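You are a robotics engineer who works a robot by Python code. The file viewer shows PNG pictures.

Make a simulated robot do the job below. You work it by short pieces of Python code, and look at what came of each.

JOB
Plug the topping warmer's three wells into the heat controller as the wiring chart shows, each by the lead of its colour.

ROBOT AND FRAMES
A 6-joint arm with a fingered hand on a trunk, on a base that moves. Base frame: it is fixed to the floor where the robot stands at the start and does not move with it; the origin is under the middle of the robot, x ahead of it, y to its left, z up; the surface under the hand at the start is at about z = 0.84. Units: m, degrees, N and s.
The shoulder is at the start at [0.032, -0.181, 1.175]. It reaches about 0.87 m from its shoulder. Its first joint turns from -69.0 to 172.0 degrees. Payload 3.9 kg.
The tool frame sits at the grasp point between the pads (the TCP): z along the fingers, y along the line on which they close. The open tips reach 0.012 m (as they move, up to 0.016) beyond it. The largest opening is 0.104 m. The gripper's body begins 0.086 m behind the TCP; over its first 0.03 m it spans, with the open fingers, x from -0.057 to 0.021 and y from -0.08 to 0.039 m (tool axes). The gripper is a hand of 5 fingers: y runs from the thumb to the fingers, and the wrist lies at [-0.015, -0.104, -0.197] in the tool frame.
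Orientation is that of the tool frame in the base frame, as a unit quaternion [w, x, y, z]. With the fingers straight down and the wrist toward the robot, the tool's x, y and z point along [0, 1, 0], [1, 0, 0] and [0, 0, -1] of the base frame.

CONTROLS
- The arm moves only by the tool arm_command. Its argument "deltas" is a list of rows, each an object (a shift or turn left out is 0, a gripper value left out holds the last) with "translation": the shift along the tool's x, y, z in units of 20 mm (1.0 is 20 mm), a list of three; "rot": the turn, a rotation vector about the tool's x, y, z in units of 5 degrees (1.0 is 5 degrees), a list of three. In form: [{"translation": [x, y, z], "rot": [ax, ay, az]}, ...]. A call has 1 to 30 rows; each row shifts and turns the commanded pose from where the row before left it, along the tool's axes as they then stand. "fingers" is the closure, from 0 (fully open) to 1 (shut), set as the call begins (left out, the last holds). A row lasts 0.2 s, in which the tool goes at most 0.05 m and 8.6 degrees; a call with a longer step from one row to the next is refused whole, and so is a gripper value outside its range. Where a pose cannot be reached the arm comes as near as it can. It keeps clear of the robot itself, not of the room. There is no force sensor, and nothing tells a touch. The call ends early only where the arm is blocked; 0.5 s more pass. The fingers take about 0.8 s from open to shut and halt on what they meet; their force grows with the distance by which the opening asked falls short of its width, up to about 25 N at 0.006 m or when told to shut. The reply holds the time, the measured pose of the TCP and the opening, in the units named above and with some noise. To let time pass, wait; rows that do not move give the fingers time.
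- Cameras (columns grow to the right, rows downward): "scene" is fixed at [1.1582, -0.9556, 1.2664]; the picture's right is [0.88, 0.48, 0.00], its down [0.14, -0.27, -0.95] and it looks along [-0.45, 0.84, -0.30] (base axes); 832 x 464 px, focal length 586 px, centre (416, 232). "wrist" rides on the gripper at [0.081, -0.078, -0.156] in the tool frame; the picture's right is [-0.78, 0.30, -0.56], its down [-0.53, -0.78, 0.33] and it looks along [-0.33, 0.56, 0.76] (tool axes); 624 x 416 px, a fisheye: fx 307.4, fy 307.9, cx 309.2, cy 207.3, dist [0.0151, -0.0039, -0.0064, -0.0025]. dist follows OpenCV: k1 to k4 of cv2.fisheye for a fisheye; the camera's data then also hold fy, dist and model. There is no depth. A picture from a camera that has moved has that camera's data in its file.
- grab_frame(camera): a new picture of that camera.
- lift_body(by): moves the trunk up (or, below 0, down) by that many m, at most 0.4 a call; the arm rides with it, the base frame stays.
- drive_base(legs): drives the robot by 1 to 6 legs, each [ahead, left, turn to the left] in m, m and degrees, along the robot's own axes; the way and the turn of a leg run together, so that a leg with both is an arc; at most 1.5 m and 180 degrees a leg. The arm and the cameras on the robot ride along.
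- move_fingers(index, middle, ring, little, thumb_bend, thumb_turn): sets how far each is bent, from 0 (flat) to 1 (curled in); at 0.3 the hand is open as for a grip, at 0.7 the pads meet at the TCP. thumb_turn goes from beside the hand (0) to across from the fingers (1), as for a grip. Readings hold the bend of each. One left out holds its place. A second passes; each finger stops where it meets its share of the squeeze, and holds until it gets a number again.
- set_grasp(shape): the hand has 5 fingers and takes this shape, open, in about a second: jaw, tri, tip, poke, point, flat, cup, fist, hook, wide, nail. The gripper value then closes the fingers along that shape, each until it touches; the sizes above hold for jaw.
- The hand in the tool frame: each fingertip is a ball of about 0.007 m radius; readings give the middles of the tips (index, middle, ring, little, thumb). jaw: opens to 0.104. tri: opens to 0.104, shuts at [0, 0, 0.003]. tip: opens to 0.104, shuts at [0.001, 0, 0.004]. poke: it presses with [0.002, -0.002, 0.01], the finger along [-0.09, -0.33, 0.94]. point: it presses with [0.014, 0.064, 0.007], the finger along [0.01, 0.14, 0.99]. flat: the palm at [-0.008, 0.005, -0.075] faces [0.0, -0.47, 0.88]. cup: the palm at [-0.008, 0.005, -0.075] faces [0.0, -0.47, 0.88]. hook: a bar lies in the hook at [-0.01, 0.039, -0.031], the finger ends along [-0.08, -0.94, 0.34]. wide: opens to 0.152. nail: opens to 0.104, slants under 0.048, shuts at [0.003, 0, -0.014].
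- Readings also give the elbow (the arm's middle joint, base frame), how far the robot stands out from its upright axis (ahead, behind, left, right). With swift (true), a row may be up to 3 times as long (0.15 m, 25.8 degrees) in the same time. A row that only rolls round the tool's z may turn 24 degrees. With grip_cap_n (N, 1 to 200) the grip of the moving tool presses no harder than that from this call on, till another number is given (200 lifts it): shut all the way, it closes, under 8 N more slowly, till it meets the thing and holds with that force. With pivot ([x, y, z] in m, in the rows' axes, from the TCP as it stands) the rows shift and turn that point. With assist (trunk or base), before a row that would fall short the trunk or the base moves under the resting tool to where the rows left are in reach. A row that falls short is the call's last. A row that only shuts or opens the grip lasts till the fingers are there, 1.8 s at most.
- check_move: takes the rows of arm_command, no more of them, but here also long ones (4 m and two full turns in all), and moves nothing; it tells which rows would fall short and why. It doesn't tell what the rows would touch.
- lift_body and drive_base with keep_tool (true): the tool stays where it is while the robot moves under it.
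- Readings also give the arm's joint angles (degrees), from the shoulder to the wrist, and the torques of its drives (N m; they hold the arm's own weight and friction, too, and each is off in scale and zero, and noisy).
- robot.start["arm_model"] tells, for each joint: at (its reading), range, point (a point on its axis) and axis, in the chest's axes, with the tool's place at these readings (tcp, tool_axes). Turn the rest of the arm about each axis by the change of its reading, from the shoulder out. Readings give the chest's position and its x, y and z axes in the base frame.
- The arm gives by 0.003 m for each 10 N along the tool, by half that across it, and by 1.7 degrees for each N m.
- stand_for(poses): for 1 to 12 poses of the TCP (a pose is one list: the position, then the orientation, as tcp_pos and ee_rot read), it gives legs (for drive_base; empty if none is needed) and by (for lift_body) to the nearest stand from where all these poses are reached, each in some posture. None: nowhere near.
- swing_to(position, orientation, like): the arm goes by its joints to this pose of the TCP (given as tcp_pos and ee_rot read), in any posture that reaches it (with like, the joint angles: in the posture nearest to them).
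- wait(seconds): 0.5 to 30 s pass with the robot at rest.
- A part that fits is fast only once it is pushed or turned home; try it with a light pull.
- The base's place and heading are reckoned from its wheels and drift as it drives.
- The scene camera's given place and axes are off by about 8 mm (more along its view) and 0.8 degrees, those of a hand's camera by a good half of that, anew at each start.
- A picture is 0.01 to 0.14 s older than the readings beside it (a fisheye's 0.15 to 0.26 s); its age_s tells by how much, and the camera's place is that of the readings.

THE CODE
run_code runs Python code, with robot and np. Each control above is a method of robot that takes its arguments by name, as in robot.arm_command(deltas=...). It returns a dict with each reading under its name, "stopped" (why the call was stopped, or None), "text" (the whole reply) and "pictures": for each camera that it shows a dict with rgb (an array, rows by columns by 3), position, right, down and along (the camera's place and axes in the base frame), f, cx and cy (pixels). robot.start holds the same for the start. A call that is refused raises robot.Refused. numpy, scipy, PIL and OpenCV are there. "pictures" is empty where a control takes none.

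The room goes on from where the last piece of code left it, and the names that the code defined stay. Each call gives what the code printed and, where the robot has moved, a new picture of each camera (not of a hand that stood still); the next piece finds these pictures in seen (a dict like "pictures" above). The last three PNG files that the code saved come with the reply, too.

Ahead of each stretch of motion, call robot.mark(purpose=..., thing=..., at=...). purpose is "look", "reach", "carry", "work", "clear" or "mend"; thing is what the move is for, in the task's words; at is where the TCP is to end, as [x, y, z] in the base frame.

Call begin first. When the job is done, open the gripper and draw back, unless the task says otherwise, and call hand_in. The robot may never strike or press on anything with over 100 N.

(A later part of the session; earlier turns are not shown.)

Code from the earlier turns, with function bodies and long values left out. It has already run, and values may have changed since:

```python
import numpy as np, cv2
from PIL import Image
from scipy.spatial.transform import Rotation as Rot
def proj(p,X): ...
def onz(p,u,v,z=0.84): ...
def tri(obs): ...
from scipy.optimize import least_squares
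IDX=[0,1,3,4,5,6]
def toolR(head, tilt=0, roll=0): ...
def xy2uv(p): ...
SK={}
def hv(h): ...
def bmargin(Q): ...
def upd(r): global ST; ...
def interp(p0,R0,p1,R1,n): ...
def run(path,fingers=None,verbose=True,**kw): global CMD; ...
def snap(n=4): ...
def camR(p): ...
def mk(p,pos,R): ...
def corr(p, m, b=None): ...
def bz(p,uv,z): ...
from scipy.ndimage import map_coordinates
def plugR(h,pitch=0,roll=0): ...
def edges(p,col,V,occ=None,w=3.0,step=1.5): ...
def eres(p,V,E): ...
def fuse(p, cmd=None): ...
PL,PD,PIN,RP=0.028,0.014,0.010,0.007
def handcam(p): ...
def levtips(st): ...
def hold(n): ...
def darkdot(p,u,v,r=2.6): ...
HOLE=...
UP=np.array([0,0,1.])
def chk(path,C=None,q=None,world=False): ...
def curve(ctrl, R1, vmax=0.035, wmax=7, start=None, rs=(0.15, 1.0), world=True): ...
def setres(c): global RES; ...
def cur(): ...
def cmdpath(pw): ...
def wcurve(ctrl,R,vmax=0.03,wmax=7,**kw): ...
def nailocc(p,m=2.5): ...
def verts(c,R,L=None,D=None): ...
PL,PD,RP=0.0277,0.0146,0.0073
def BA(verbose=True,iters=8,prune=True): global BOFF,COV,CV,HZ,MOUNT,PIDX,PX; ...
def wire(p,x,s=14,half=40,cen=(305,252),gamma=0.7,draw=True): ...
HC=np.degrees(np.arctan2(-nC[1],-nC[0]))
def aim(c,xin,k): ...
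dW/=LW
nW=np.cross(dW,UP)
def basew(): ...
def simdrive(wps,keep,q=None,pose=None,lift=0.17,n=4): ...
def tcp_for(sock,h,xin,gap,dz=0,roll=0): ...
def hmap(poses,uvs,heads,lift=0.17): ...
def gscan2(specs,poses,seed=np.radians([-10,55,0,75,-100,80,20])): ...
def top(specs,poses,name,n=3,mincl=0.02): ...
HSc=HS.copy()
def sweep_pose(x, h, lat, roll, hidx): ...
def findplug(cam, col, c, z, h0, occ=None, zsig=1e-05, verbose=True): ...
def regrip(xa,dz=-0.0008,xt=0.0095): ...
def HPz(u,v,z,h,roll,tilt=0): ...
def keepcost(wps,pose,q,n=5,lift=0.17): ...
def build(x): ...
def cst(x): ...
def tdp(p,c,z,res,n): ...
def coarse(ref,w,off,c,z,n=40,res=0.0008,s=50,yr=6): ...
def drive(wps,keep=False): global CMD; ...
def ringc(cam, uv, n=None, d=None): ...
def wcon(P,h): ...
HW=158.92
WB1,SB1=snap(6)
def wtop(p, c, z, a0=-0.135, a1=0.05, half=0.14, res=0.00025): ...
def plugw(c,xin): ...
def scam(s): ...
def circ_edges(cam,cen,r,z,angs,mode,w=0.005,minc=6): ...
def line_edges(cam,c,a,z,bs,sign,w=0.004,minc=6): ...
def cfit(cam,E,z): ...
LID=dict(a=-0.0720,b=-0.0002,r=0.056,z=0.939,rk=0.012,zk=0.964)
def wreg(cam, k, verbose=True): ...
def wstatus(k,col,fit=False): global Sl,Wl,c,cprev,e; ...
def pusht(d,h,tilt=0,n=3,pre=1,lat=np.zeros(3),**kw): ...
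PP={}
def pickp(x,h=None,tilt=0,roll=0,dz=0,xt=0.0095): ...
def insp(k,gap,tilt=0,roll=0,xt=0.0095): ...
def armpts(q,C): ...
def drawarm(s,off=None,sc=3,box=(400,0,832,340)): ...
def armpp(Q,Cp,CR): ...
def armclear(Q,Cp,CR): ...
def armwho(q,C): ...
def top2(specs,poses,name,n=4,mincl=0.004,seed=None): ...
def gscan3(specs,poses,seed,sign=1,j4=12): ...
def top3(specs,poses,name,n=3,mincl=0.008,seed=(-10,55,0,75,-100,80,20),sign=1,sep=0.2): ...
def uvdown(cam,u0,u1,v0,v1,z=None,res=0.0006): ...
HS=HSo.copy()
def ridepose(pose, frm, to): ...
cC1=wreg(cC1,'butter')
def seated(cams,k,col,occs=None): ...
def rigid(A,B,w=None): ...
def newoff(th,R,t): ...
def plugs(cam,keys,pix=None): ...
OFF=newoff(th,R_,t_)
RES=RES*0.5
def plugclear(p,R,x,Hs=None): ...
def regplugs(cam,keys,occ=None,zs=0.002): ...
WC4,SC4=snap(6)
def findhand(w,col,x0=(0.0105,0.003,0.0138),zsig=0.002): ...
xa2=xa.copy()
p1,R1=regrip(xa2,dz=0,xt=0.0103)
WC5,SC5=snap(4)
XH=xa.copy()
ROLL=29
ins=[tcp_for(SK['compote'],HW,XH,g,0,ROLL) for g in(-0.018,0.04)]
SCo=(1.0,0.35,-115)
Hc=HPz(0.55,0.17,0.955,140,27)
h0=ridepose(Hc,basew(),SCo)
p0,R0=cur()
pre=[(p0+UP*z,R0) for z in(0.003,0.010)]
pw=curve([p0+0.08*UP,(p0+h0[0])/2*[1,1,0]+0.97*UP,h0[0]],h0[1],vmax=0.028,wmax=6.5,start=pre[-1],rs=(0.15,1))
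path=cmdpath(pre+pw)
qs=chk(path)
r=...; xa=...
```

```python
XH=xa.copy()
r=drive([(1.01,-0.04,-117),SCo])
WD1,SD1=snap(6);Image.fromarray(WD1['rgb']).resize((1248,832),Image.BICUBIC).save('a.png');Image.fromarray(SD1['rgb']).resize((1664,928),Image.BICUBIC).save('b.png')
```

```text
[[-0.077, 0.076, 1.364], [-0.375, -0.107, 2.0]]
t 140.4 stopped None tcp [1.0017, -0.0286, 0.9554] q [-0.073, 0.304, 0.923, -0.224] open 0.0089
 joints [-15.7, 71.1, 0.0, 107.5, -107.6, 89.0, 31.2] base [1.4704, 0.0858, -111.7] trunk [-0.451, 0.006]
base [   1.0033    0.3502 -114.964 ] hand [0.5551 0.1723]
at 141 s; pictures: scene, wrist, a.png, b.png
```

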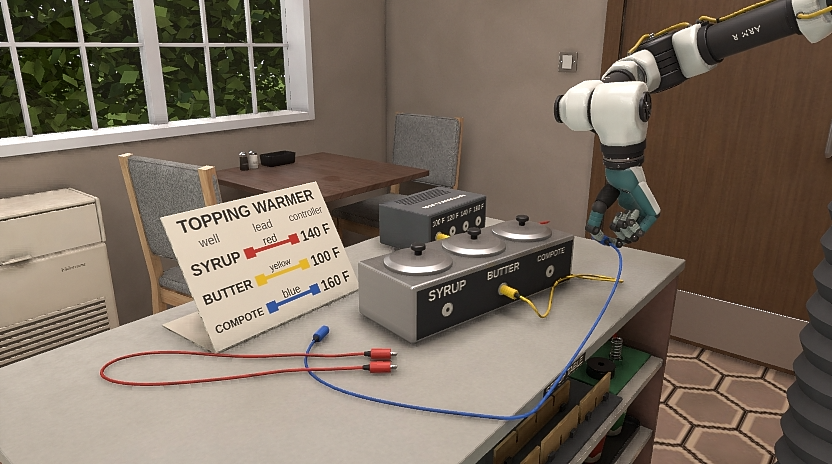

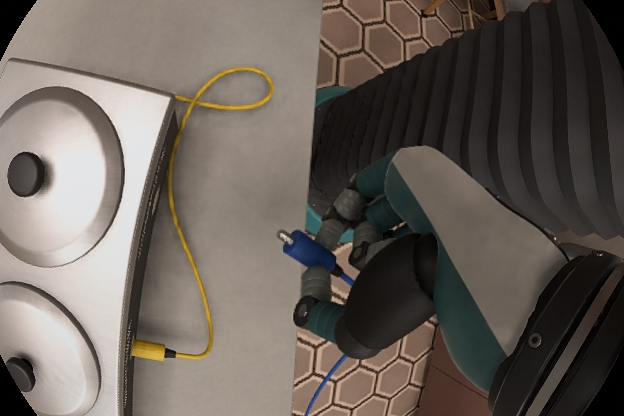

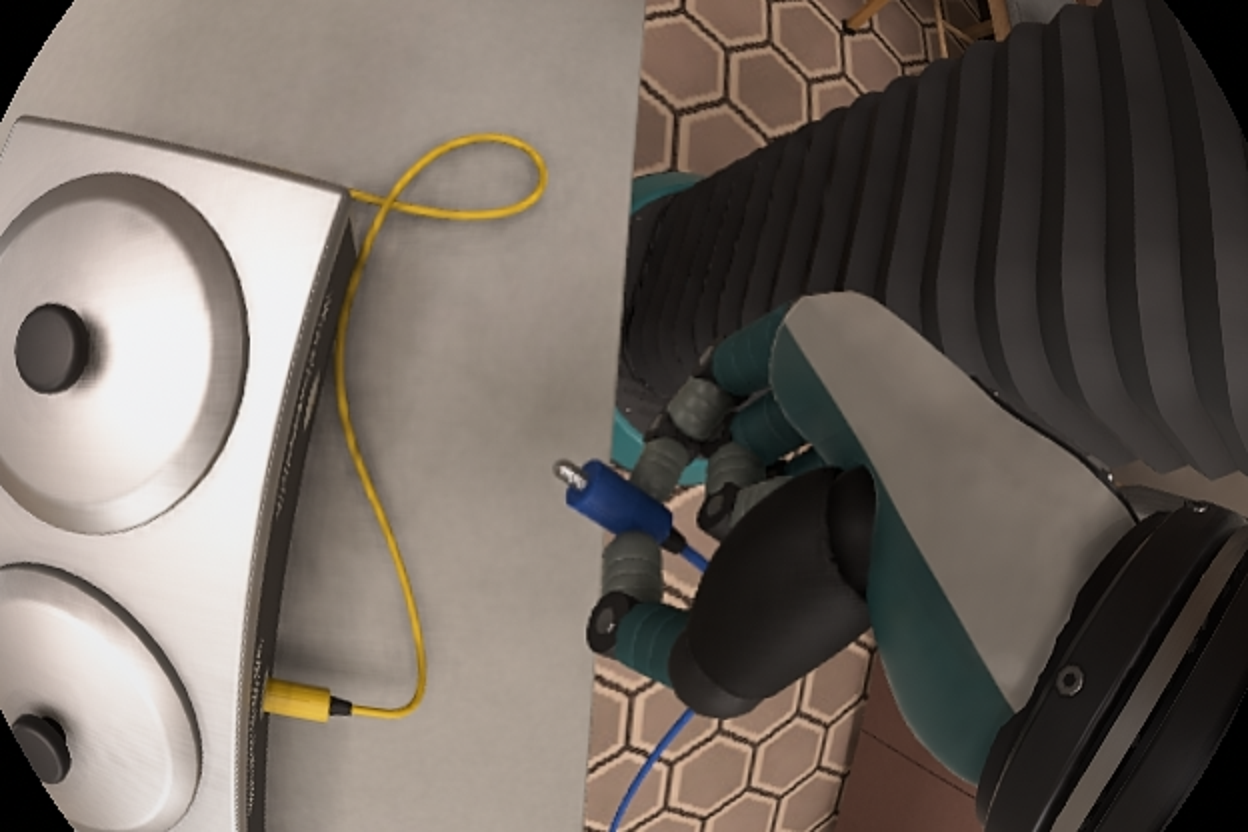

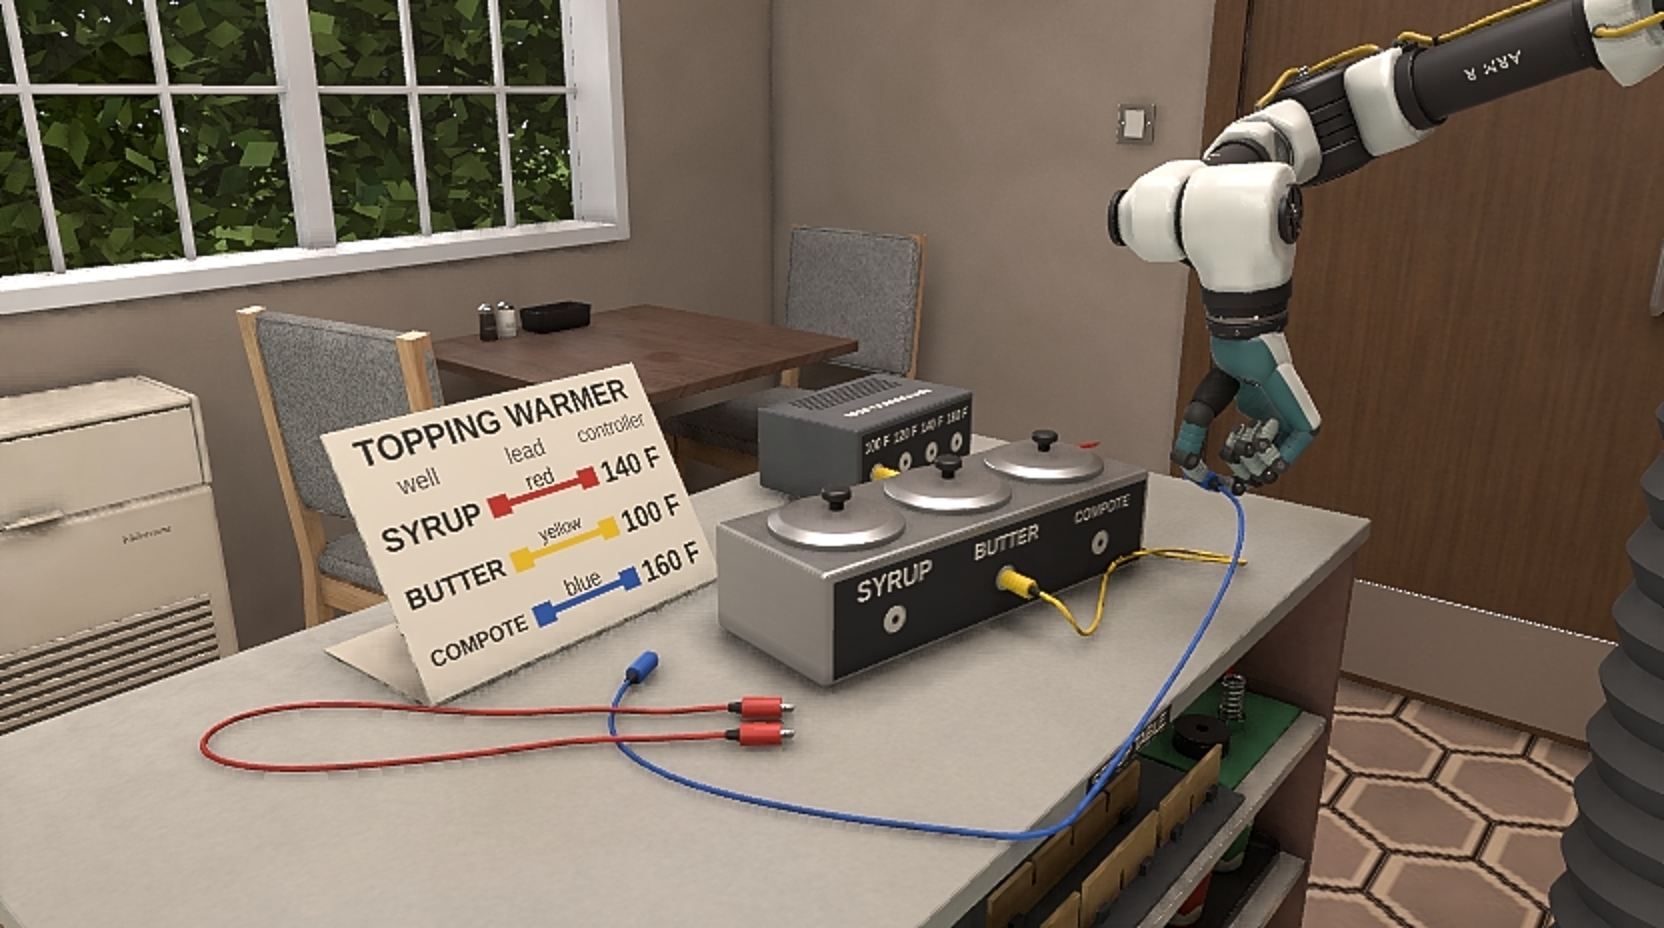

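```python
def lidc(k): return SK[k]+LID['a']*nW+LID['b']*dW
def movecam(cam,d,piv):
    Rz=Rot.from_euler('z',d[3]).as_matrix();return mk(cam,Rz@(cam['position']-piv)+piv+d[:3],Rz@camR(cam))
def lidreg(cam,ks,knobs=None,yaws=0.03,verbose=True):
    piv=np.mean([lidc(k) for k in ks],0);d=np.zeros(4)
    if knobs:
        A=np.array([onz(cam,*knobs[k],0.962) for k in knobs]);B=np.array([lidc(k) for k in knobs])
        if len(A)>1: d[3]=np.arctan2(*(B[1]-B[0])[1::-1])-np.arctan2(*(A[1]-A[0])[1::-1])
        d[:2]=np.mean([lidc(k)-onz(movecam(cam,d,piv),*knobs[k],0.962) for k in knobs],0)[:2]
    for w in(0.004,0.002,0.0012):
        c_=movecam(cam,d,piv);obs=[]
        for k in ks:
            cen=lidc(k)
            for r_,zn,zf,st in((LID['r'],0.9353,LID['z'],3),(LID['rk'],0.9585,LID['zk'],8)):
                an=np.arange(0,360,st);dirs=np.cos(np.radians(an))[:,None]*nW+np.sin(np.radians(an))[:,None]*dW;out=((c_['position']-cen)@dirs.T-r_)/(c_['position'][2]-zf)
                for sel,z in((out>0.08,zn),(out<-0.03,zf)):
                    if z==0.9585: continue
                    E=circ_edges(c_,cen,r_,z,an[sel],0,w)
                    if len(E): obs.append((E,cen,r_,z))
        f=lambda x:np.r_[np.concatenate([np.linalg.norm((bz(movecam(cam,x,piv),E,z)-cen)[:,:2],axis=1)-r_ for E,cen,r_,z in obs])/0.0003,x[2]/0.0005,x[3]/yaws]
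        s=least_squares(f,d,x_scale=[.001,.001,.001,.01],loss='cauchy');d=s.x
    if verbose: print('lidreg',(d[:3]*1000).round(1),'yaw %.2f'%np.degrees(d[3]),[len(o[0]) for o in obs],'med %.2f mm'%(np.median(np.abs(s.fun))*0.3))
    return movecam(cam,d,piv),d,piv
def applyoff(d,piv):
    global OFF
    R=Rot.from_euler('z',d[3]).as_matrix()[:2,:2];OFF=newoff(d[3],R,piv[:2]+d[:2]-R@piv[:2])
c0=corr(fuse(WD1),MOUNT,OFF);cD1,d,piv=lidreg(c0,['compote','butter'],dict(compote=(25,174),butter=(17,374)));applyoff(d,piv);print(basew());setres(cD1)
xa=findhand(WD1,'b',XH[:3],0.0005);Image.fromarray(wire(handcam(WD1),xa,9,60,cen=(310,258))).save('b.png')
Image.fromarray(wtop(cD1,SK['compote'],0.9375,a1=0.15,half=0.2,res=0.0003)).save('a.png');seated([cD1],'butter','y',[lambda x:x[0]<137])
for a,b in(((171,185),(556,281)),((176,230),(551,292))): print(tri([(cD1,*a),(scam(SD1),*b)]))
```

```text
lidreg [-1.6  0.2  1.7] yaw 0.35 [29, 46, 24, 15] med 0.09 mm
[   1.0004    0.354  -114.6103]
RES [-0.7  0.7  1.6] rot [ 0.05  0.01 -0.02]
fit [ 0.0092  0.0009  0.0119 -2.3772  0.0001 -0.      0.0277  0.0146] sd [0.0003 0.0004 0.0006 0.444  0.01   0.01   0.     0.    ] [(65, 0.38)]
butter front face gap 1.0 lat -0.5 up 1.6 mm yaw -0.1 pitch 2.1
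(array([0.9014, 0.0324, 0.8593]), [array([-1.4,  0.5]), array([0.7, 0.1])])
(array([ 0.9023, -0.006 ,  0.853 ]), [array([ 0.5, -0.2]), array([-0.3, -0.1])])
at 141 s; pictures: b.png, a.png
```

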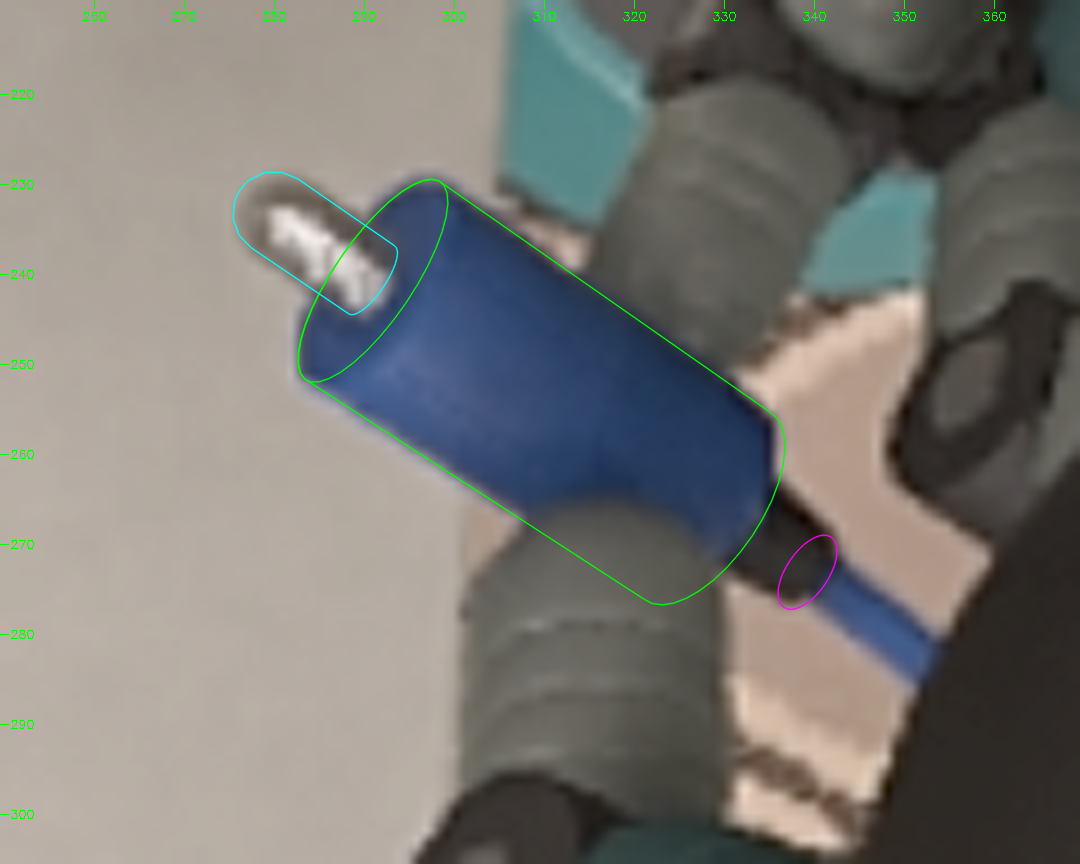

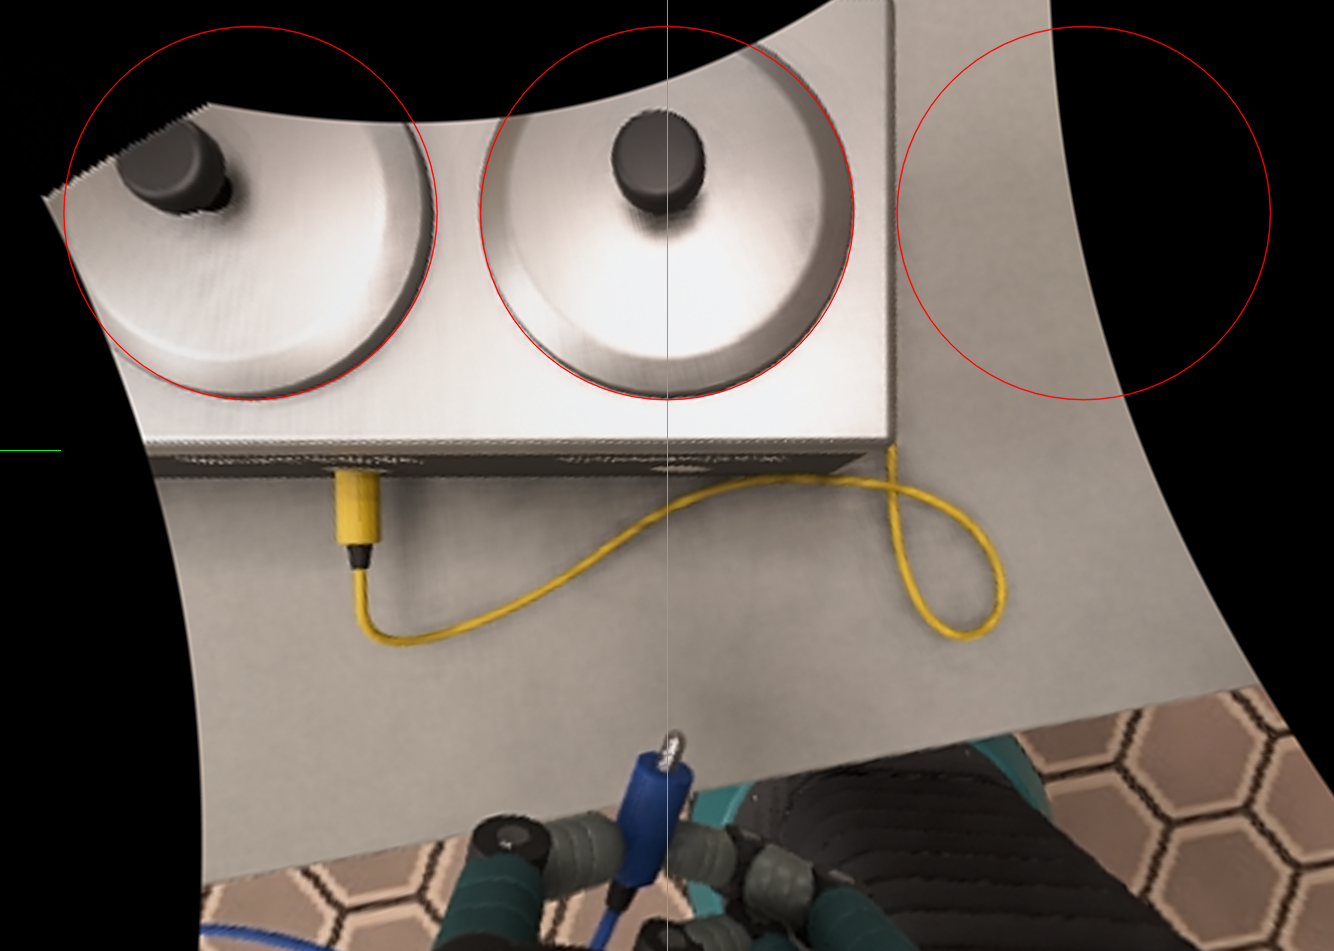

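```python
XH=findhand(WD1,'b',(0.0098,0.0015,0.0137),0.00005);print(levtips(ST)[[0,4]])
RES=RES*[0,0,0.3]
pA,RA_=tcp_for(SK['compote'],HW,XH,0.008,0,ROLL)
path=wcurve([pA-0.065*hv(HW)+0.025*UP,pA-0.03*hv(HW),pA],RA_,vmax=0.028,rs=(0,0.7));qs=chk(path)
r=run(path,fingers=1,grip_cap_n=5)
c=cD1;wstatus('compote','b');xa=findhand(Wl,'b',(0.0098,0.0015,0.0137),0.00005);aim(c,xa,'compote')
Image.fromarray(wire(handcam(Wl),xa,9,60,cen=(310,258))).save('a.png')
```

```text
fit [ 0.0101  0.002   0.0137 -2.7671  0.0001  0.      0.0277  0.0146] sd [0.0001 0.0001 0.0001 0.439  0.01   0.01   0.     0.    ] [(66, 0.48)]
[[ 0.0031 -0.011   0.0143]
 [ 0.0024  0.0141  0.0157]]
n 7 margin 25 arm 0.100 ik 0.0001 hand 0.018 warmer #10 at row 6 end [ -19.   64.   92. -119.   80.   -3.]
t 142.4 stop None tcp [ 0.9423 -0.0045  0.8674] err mm [-1.3 -1.2  0.1] rot err [ 0.23 -0.26 -0.21] open 0.0088
   joints [-19.5, 64.4, 0.0, 92.2, -118.1, 79.6, -3.0] tq [4.02, 13.43, 0.44, 2.5, 0.79, 0.08, 0.09]
wreg n 1.1 d -0.2 z -0.7 48 64 0.05348326870229653
lag -0.5 d [ 0.2 -0.8 -1.3]
tip: in -8.4 left 0.6 up -1.5 mm; yaw -0.2 pitch -0.3
fit [ 0.0103  0.002   0.0137 -3.3338  0.0001 -0.      0.0277  0.0146] sd [0.0001 0.0001 0.0001 0.3878 0.01   0.01   0.     0.    ] [(64, 0.34)]
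tip: in -8.3 left 0.4 up -1.6 mm; yaw -0.7 pitch -0.5
at 142 s; pictures: scene, wrist, b.png, a.png
```

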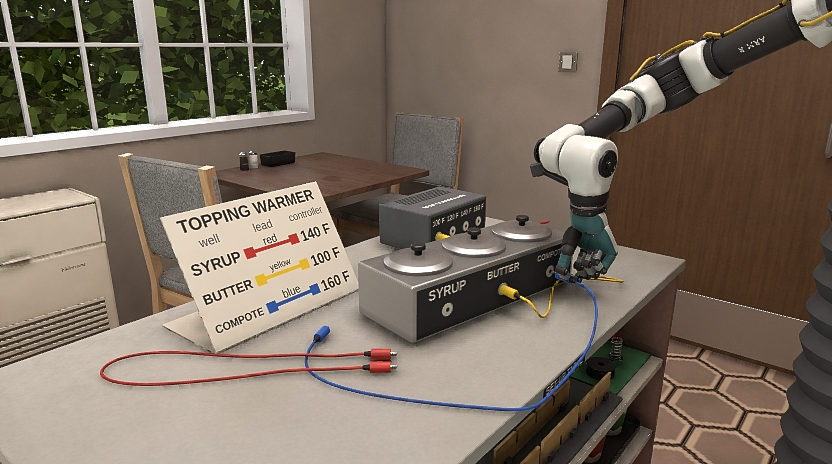

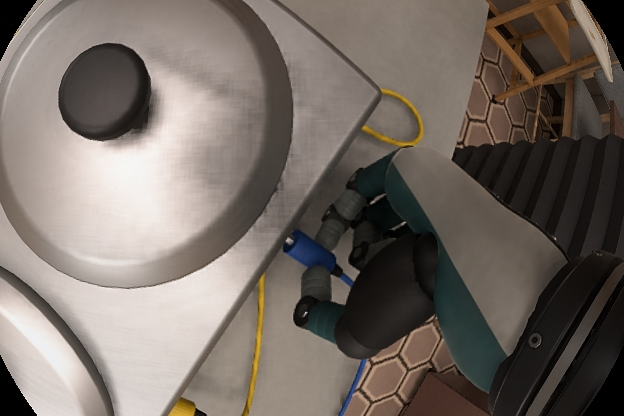

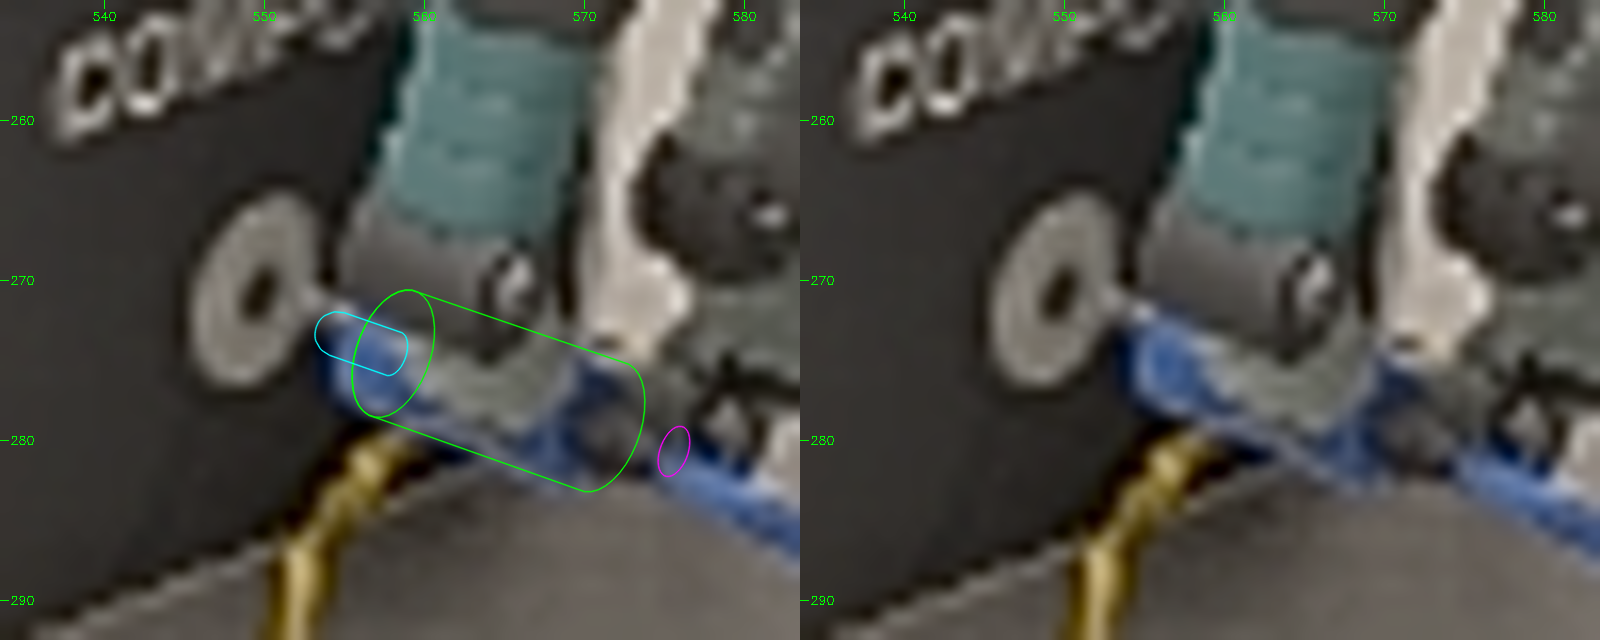

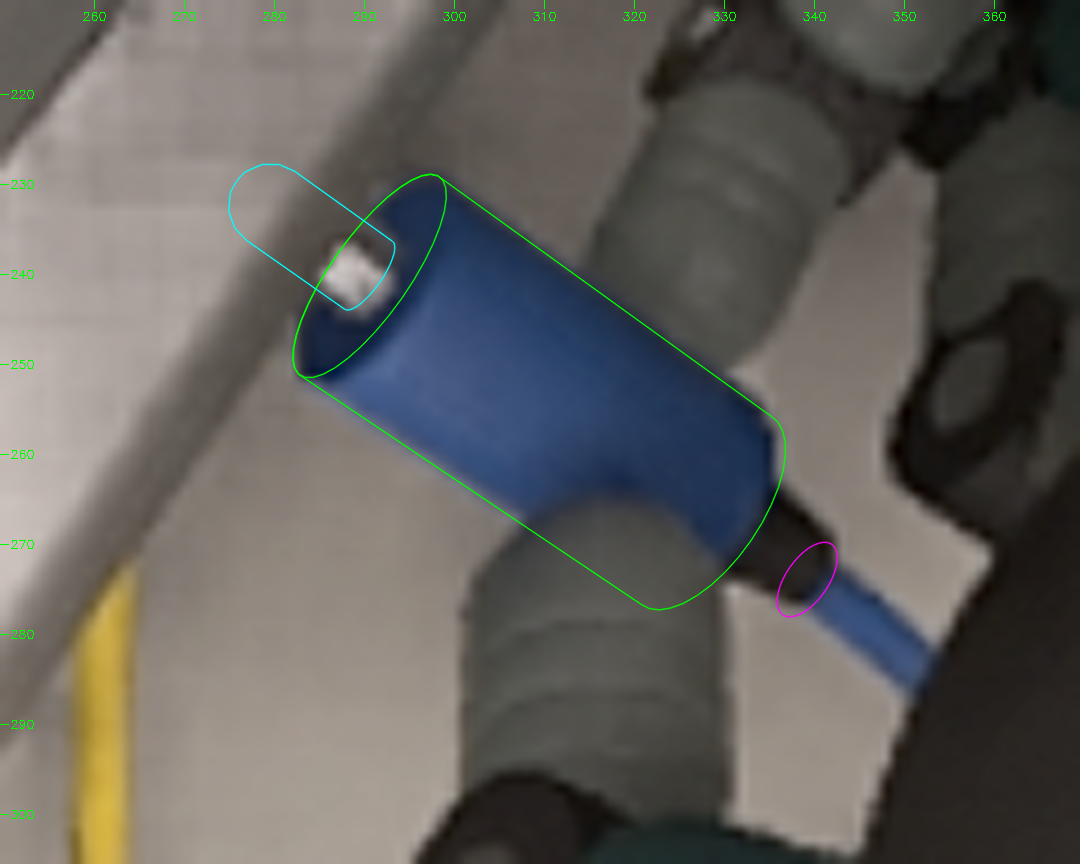

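```python
def fithand(w,col,x0,zp=0.0137,yaw0=-0.9,ys=0.6,zs=0.0003,ps=6,occ=None):
    # in-hand pose with the height fixed at the pinch and the pitch free
    cam=handcam(w);occ=occ or nailocc(w);x=np.array(x0[:5],float)
    mkV=lambda x:verts(x[:3],plugR(x[3],x[4]))
    for it in range(5):
        E=edges(cam,col,mkV(x),occ,4 if it<2 else 2)
        f=lambda x:np.r_[eres(cam,mkV(x),E)/1.5,(x[2]-(x[0]-0.003)*np.tan(np.radians(x[4]))-zp)/zs,(x[3]-yaw0)/ys,x[4]/ps]
        x=least_squares(f,x,x_scale=[.001,.001,.001,1,1],loss='soft_l1').x
    print('inhand',x.round(4),'rms %.2f'%np.sqrt(np.mean(eres(cam,mkV(x),E)**2)));return np.r_[x,0,PL,PD]
xa=fithand(Wl,'b',XH);aim(c,xa,'compote')
u=proj(CV['S'],SK['compote']+0.02*nW);Image.fromarray(np.hstack([wire(scam(Sl),plugw(c,xa)-np.r_[0.002*nW,0,0,0],18,22,cen=u+[4,0],gamma=0.7),wire(handcam(Wl),xa,9,44,cen=(310,254))[:630]])[:630] if 0 else wire(scam(Sl),plugw(c,xa)-np.r_[0.002*nW,0,0,0],22,22,cen=u+[4,0],gamma=0.7)).save('a.png')
Image.fromarray(wire(handcam(Wl),xa,10,50,cen=(310,254))).save('b.png')
xy_=fithand(WB1,'y',[0.0093,0.0009,0.0139,-1.6,0],0.0140,-1.6,1.5)
```

```text
inhand [ 0.0105  0.0022  0.0141 -0.9209  3.8284] rms 0.30
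tip: in -8.1 left 0.5 up 0.8 mm; yaw -0.4 pitch 4.0
inhand [ 0.0094  0.001   0.0141 -1.2883  0.8265] rms 0.36
at 142 s; pictures: a.png, b.png
```

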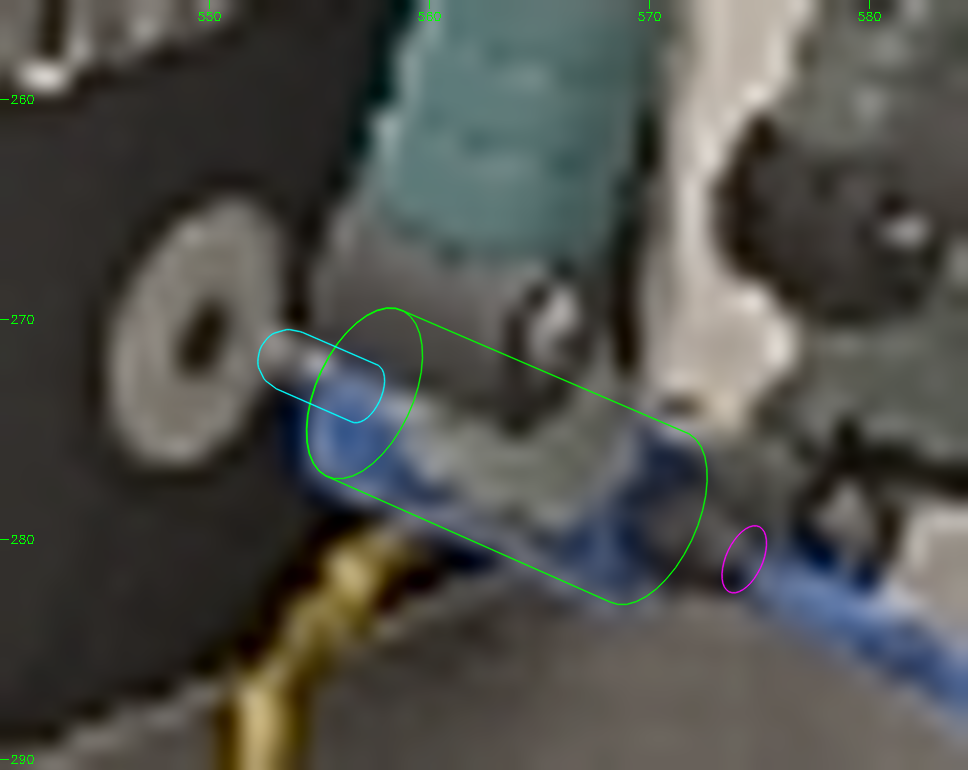

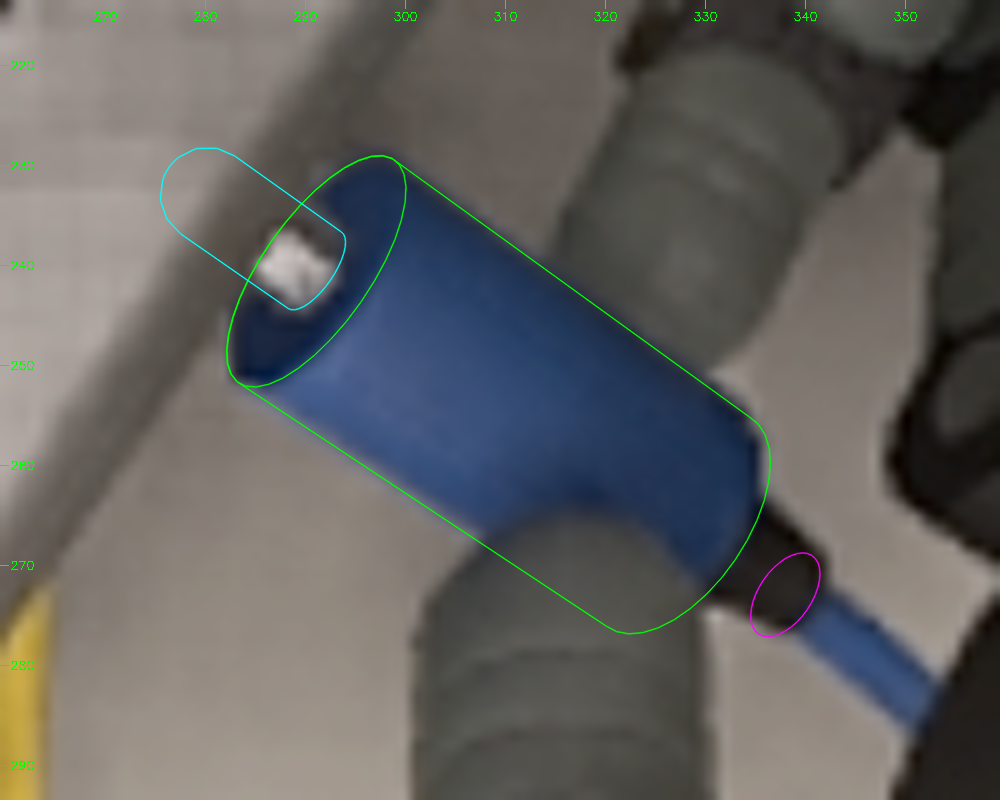

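```python
XH=xa.copy();setres(c)
def tipin(xin): return toolR(0,0).T@(xin[:3]+plugR(xin[3],xin[4])[:,0]*(PL/2+PIN))
def feed(k,to,R1,n=4,dz=0,**kw):
    h=HC if k[0]=='1' else HW;p0,R0=cur();t=tipin(XH);a0=(p0+R0@t-SK[k])@hv(h)
    pts=[(SK[k]+dz*UP+hv(h)*a-R1@t,R1) for a in np.linspace(a0+0.001,to,n+1)]
    return run(cmdpath(pts),**kw)
R1=cur()[1]@Rot.from_euler('y',-2,degrees=True).as_matrix()
robot.mark(purpose='work',thing='push the blue plug into the COMPOTE socket',at=ins[0][0].round(3).tolist())
TQ0=np.array(ST['joint torques'])
r=feed('compote',0.0055,R1,dz=0.0003,fingers=1,grip_cap_n=8)
wstatus('compote','b');print(np.array(ST['joint torques'])-TQ0)
```

```text
RES [ 0.2 -0.8 -0.9] rot [ 0.11 -0.32 -0.2 ]
t 143.7 stop None tcp [0.9344 0.0005 0.8673] err mm [ 2.9 -1.4 -0.4] rot err [ 0.03 -0.13 -0.15] open 0.0078
   joints [-20.0, 65.8, 0.0, 89.2, -114.6, 77.9, -7.3] tq [5.04, 14.54, 0.65, 0.56, -0.17, 0.02, 0.13]
wreg n 0.1 d -0.4 z 0.9 48 96 0.07195531634553165
lag -0.9 d [ 1.  -0.1  1.1]
tip: in 4.6 left -0.3 up 1.3 mm; yaw 0.5 pitch 2.3
[ 1.02  1.11  0.21 -1.94 -0.96 -0.06  0.04]
at 144 s; pictures: scene, wrist, a.png, b.png
```

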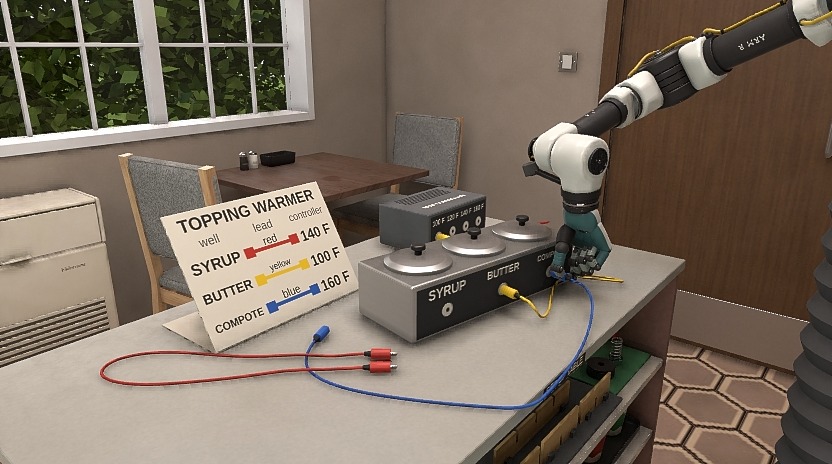

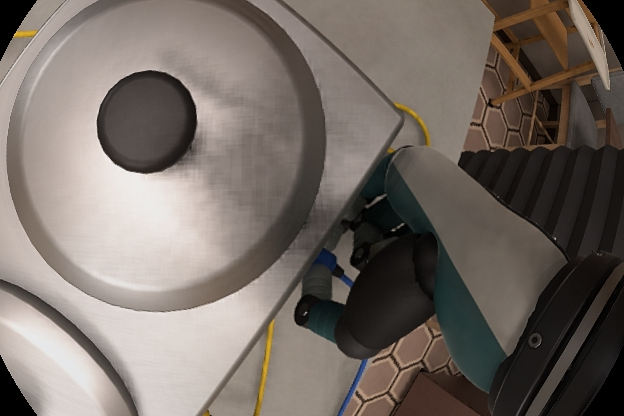

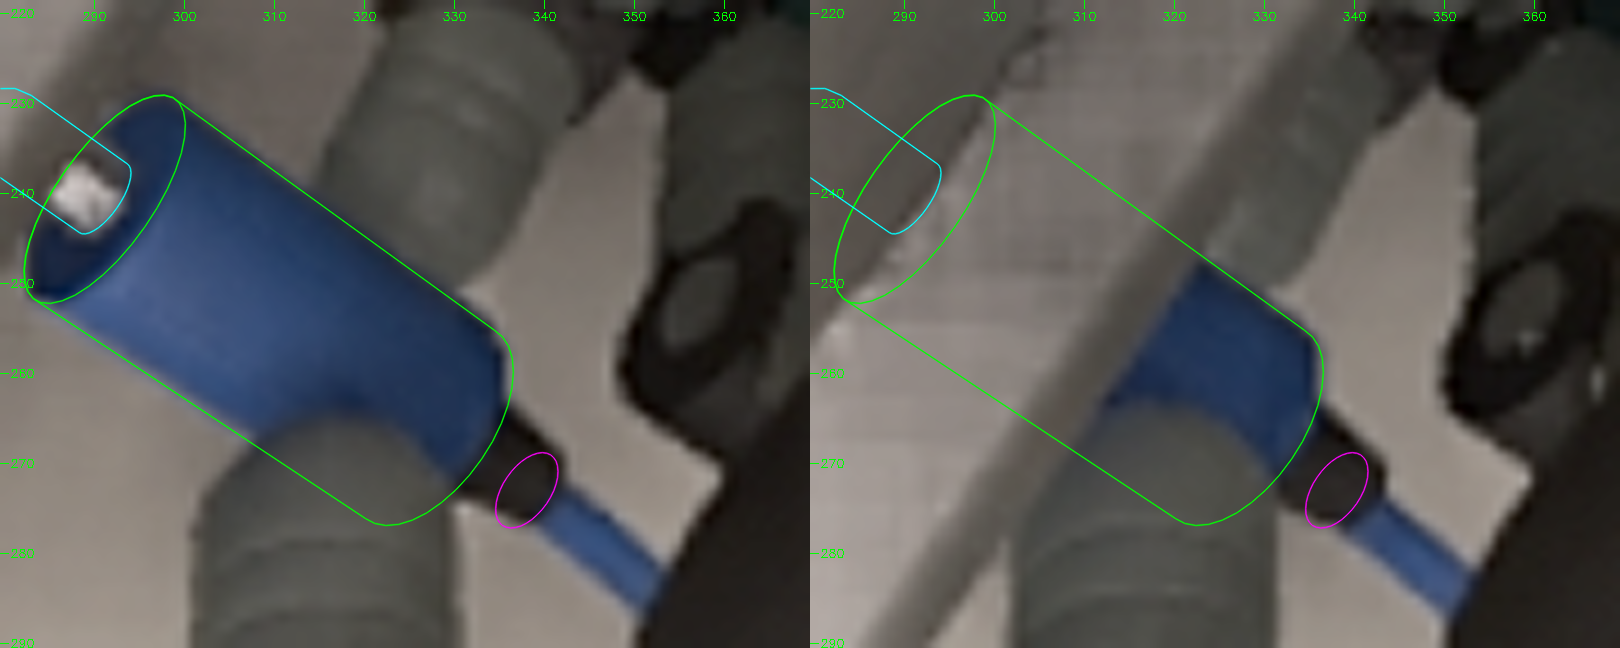

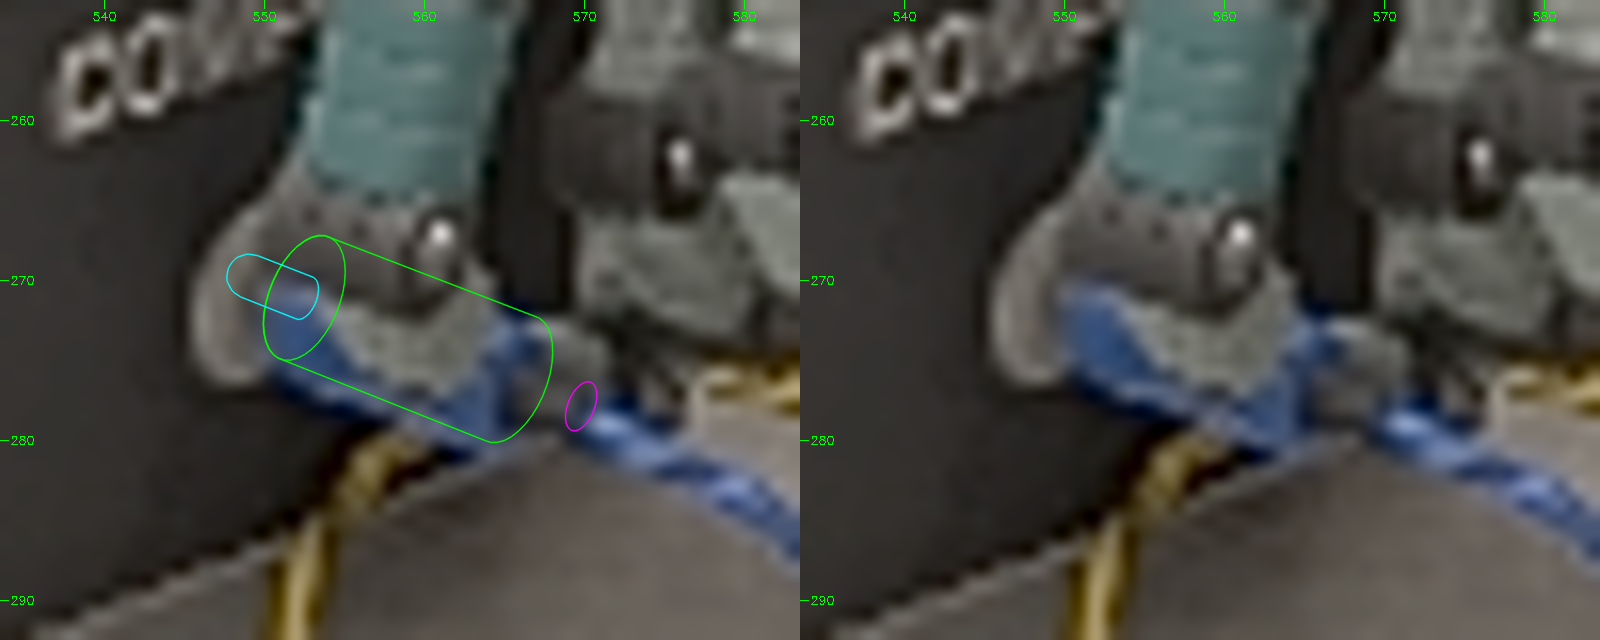

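```python
r=pusht(0.0135,HW,4,n=6,lat=0.0005*UP,fingers=1,grip_cap_n=22)
wstatus('compote','b');print(np.array(ST['joint torques'])-TQ0,darkdot(scam(Sl),*HOLE['syrup'])-HOLE['syrup'])
```

```text
t 145.5 stop None tcp [0.9242 0.0037 0.8678] err mm [ 6.4 -2.6 -0.2] rot err [-0.39 -0.22 -0.03] open 0.0071
   joints [-20.3, 65.9, 0.0, 89.7, -117.6, 77.2, -3.8] tq [4.5, 18.89, 0.15, -3.0, -2.35, -0.02, 0.48]
wreg n 1.0 d -0.6 z 0.0 48 117 0.08968745975848712
lag -4.7 d [ 4.4 -1.6  0.3]
tip: in 14.2 left -1.2 up 2.9 mm; yaw -1.3 pitch 5.7
[ 0.48  5.46 -0.29 -5.5  -3.14 -0.1   0.39] [-0.0567 -0.011 ]
at 146 s; pictures: scene, wrist, a.png, b.png
```

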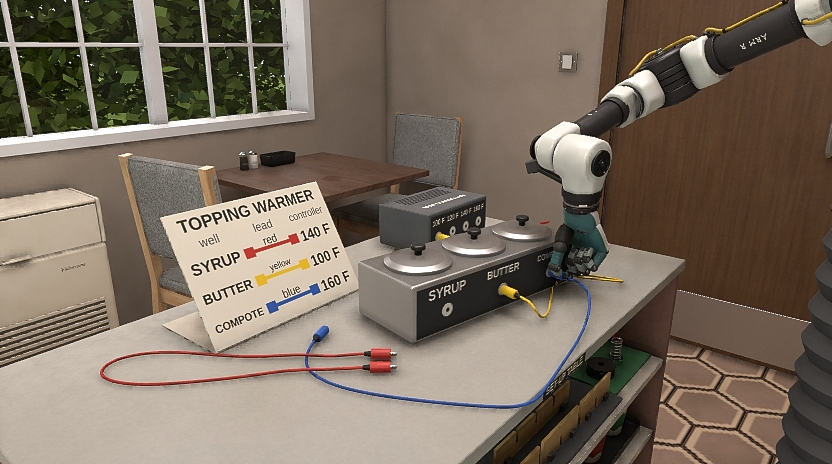

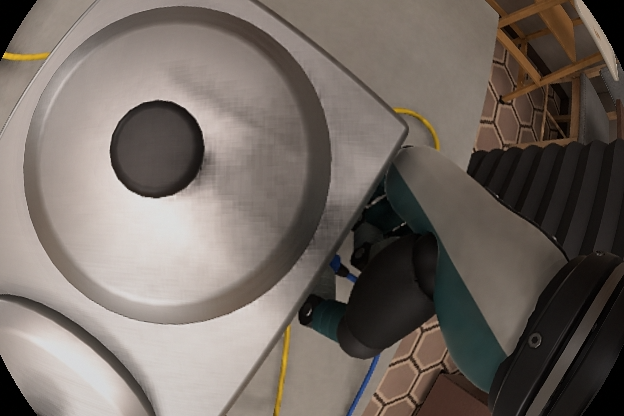

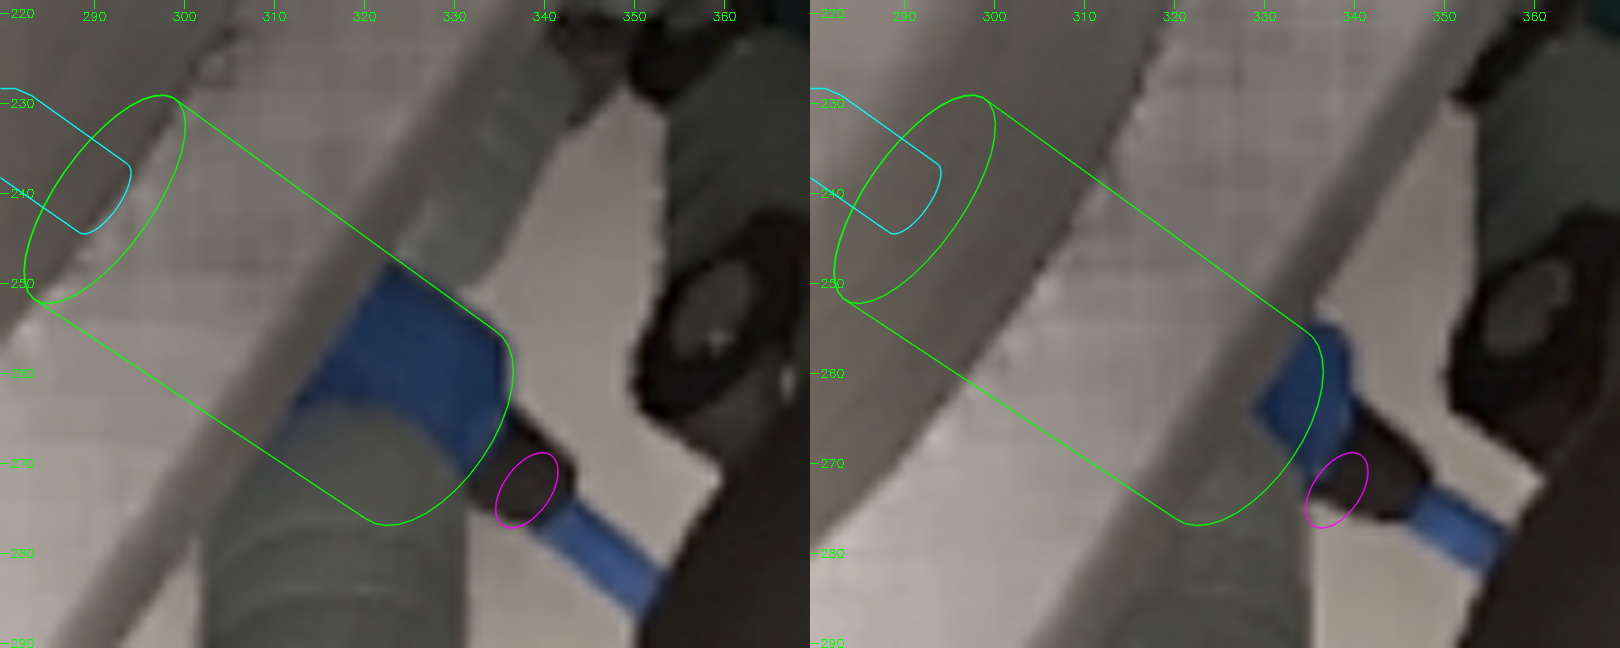

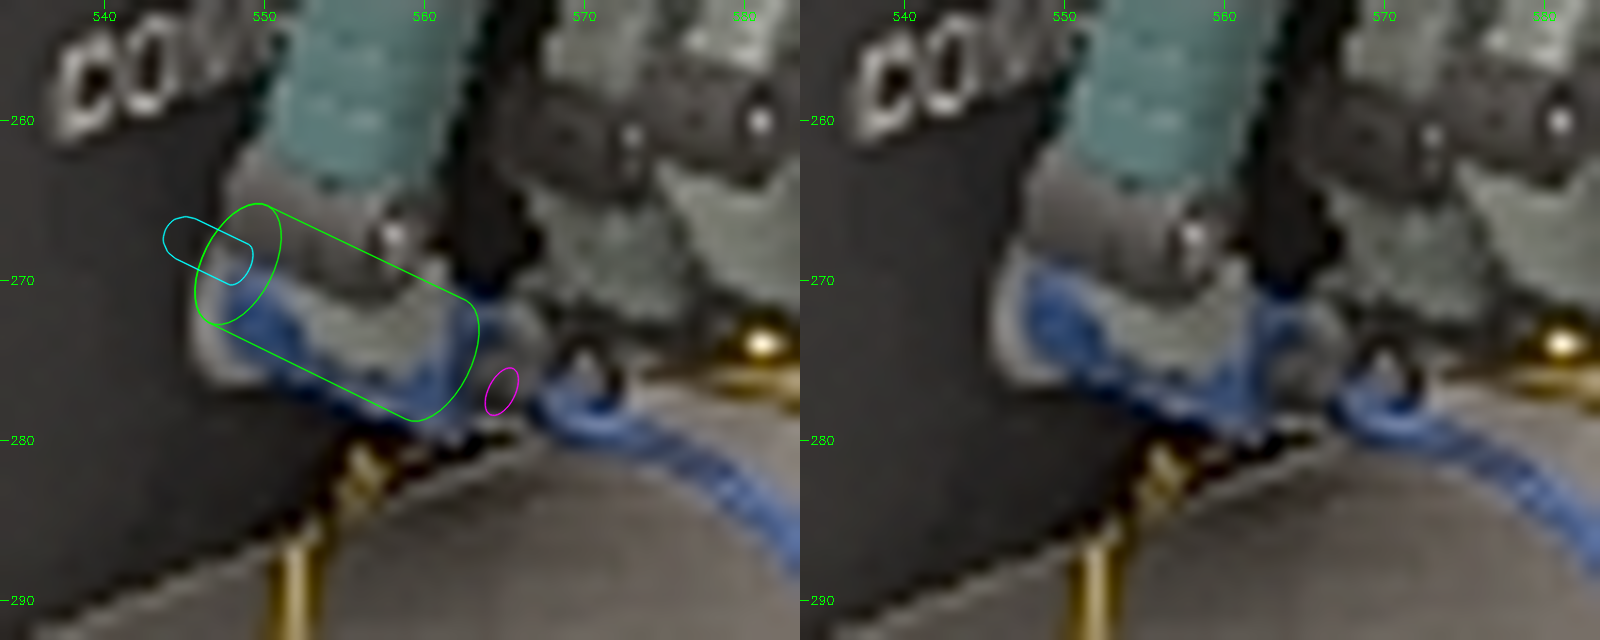

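```python
def sleeve(cam,k,verbose=True):
    # distance from the socket at which the black sleeve ends and the lead begins
    h=HC if k[0]=='1' else HW;col={'butter':'y','100':'y','compote':'b','160':'b','syrup':'r','140':'r'}[k]
    im=cam['rgb'].astype(float);F={'y':im[...,0]+im[...,1]-im[...,2],'b':2*im[...,2]-im[...,0],'r':2*im[...,0]-im[...,2]}[col]
    a=np.arange(0.031,0.046,0.0001);best=None
    for lat in np.arange(-0.004,0.0041,0.0003):
        uv=proj(cam,SK[k]-a[:,None]*hv(h)+lat*hv(h+90));pr=map_coordinates(F,uv.T[::-1],order=3);g=pr[12:]-pr[:-12];i=g.argmax()
        if best is None or g[i]>best[0]: best=(g[i],a[i+6],lat)
    if verbose: print(k,'sleeve end %.1f mm lat %.1f (contrast %.0f)'%(best[1]*1000,best[2]*1000,best[0]))
    return best[1]
sleeve(cC1,'butter');sleeve(cD1,'butter');sleeve(c,'compote')
```

```text
butter sleeve end 37.9 mm lat -0.4 (contrast 186)
butter sleeve end 38.3 mm lat -2.8 (contrast 164)
compote sleeve end 36.7 mm lat -0.7 (contrast 77)
at 146 s; pictures: none, as the robot has not moved
```

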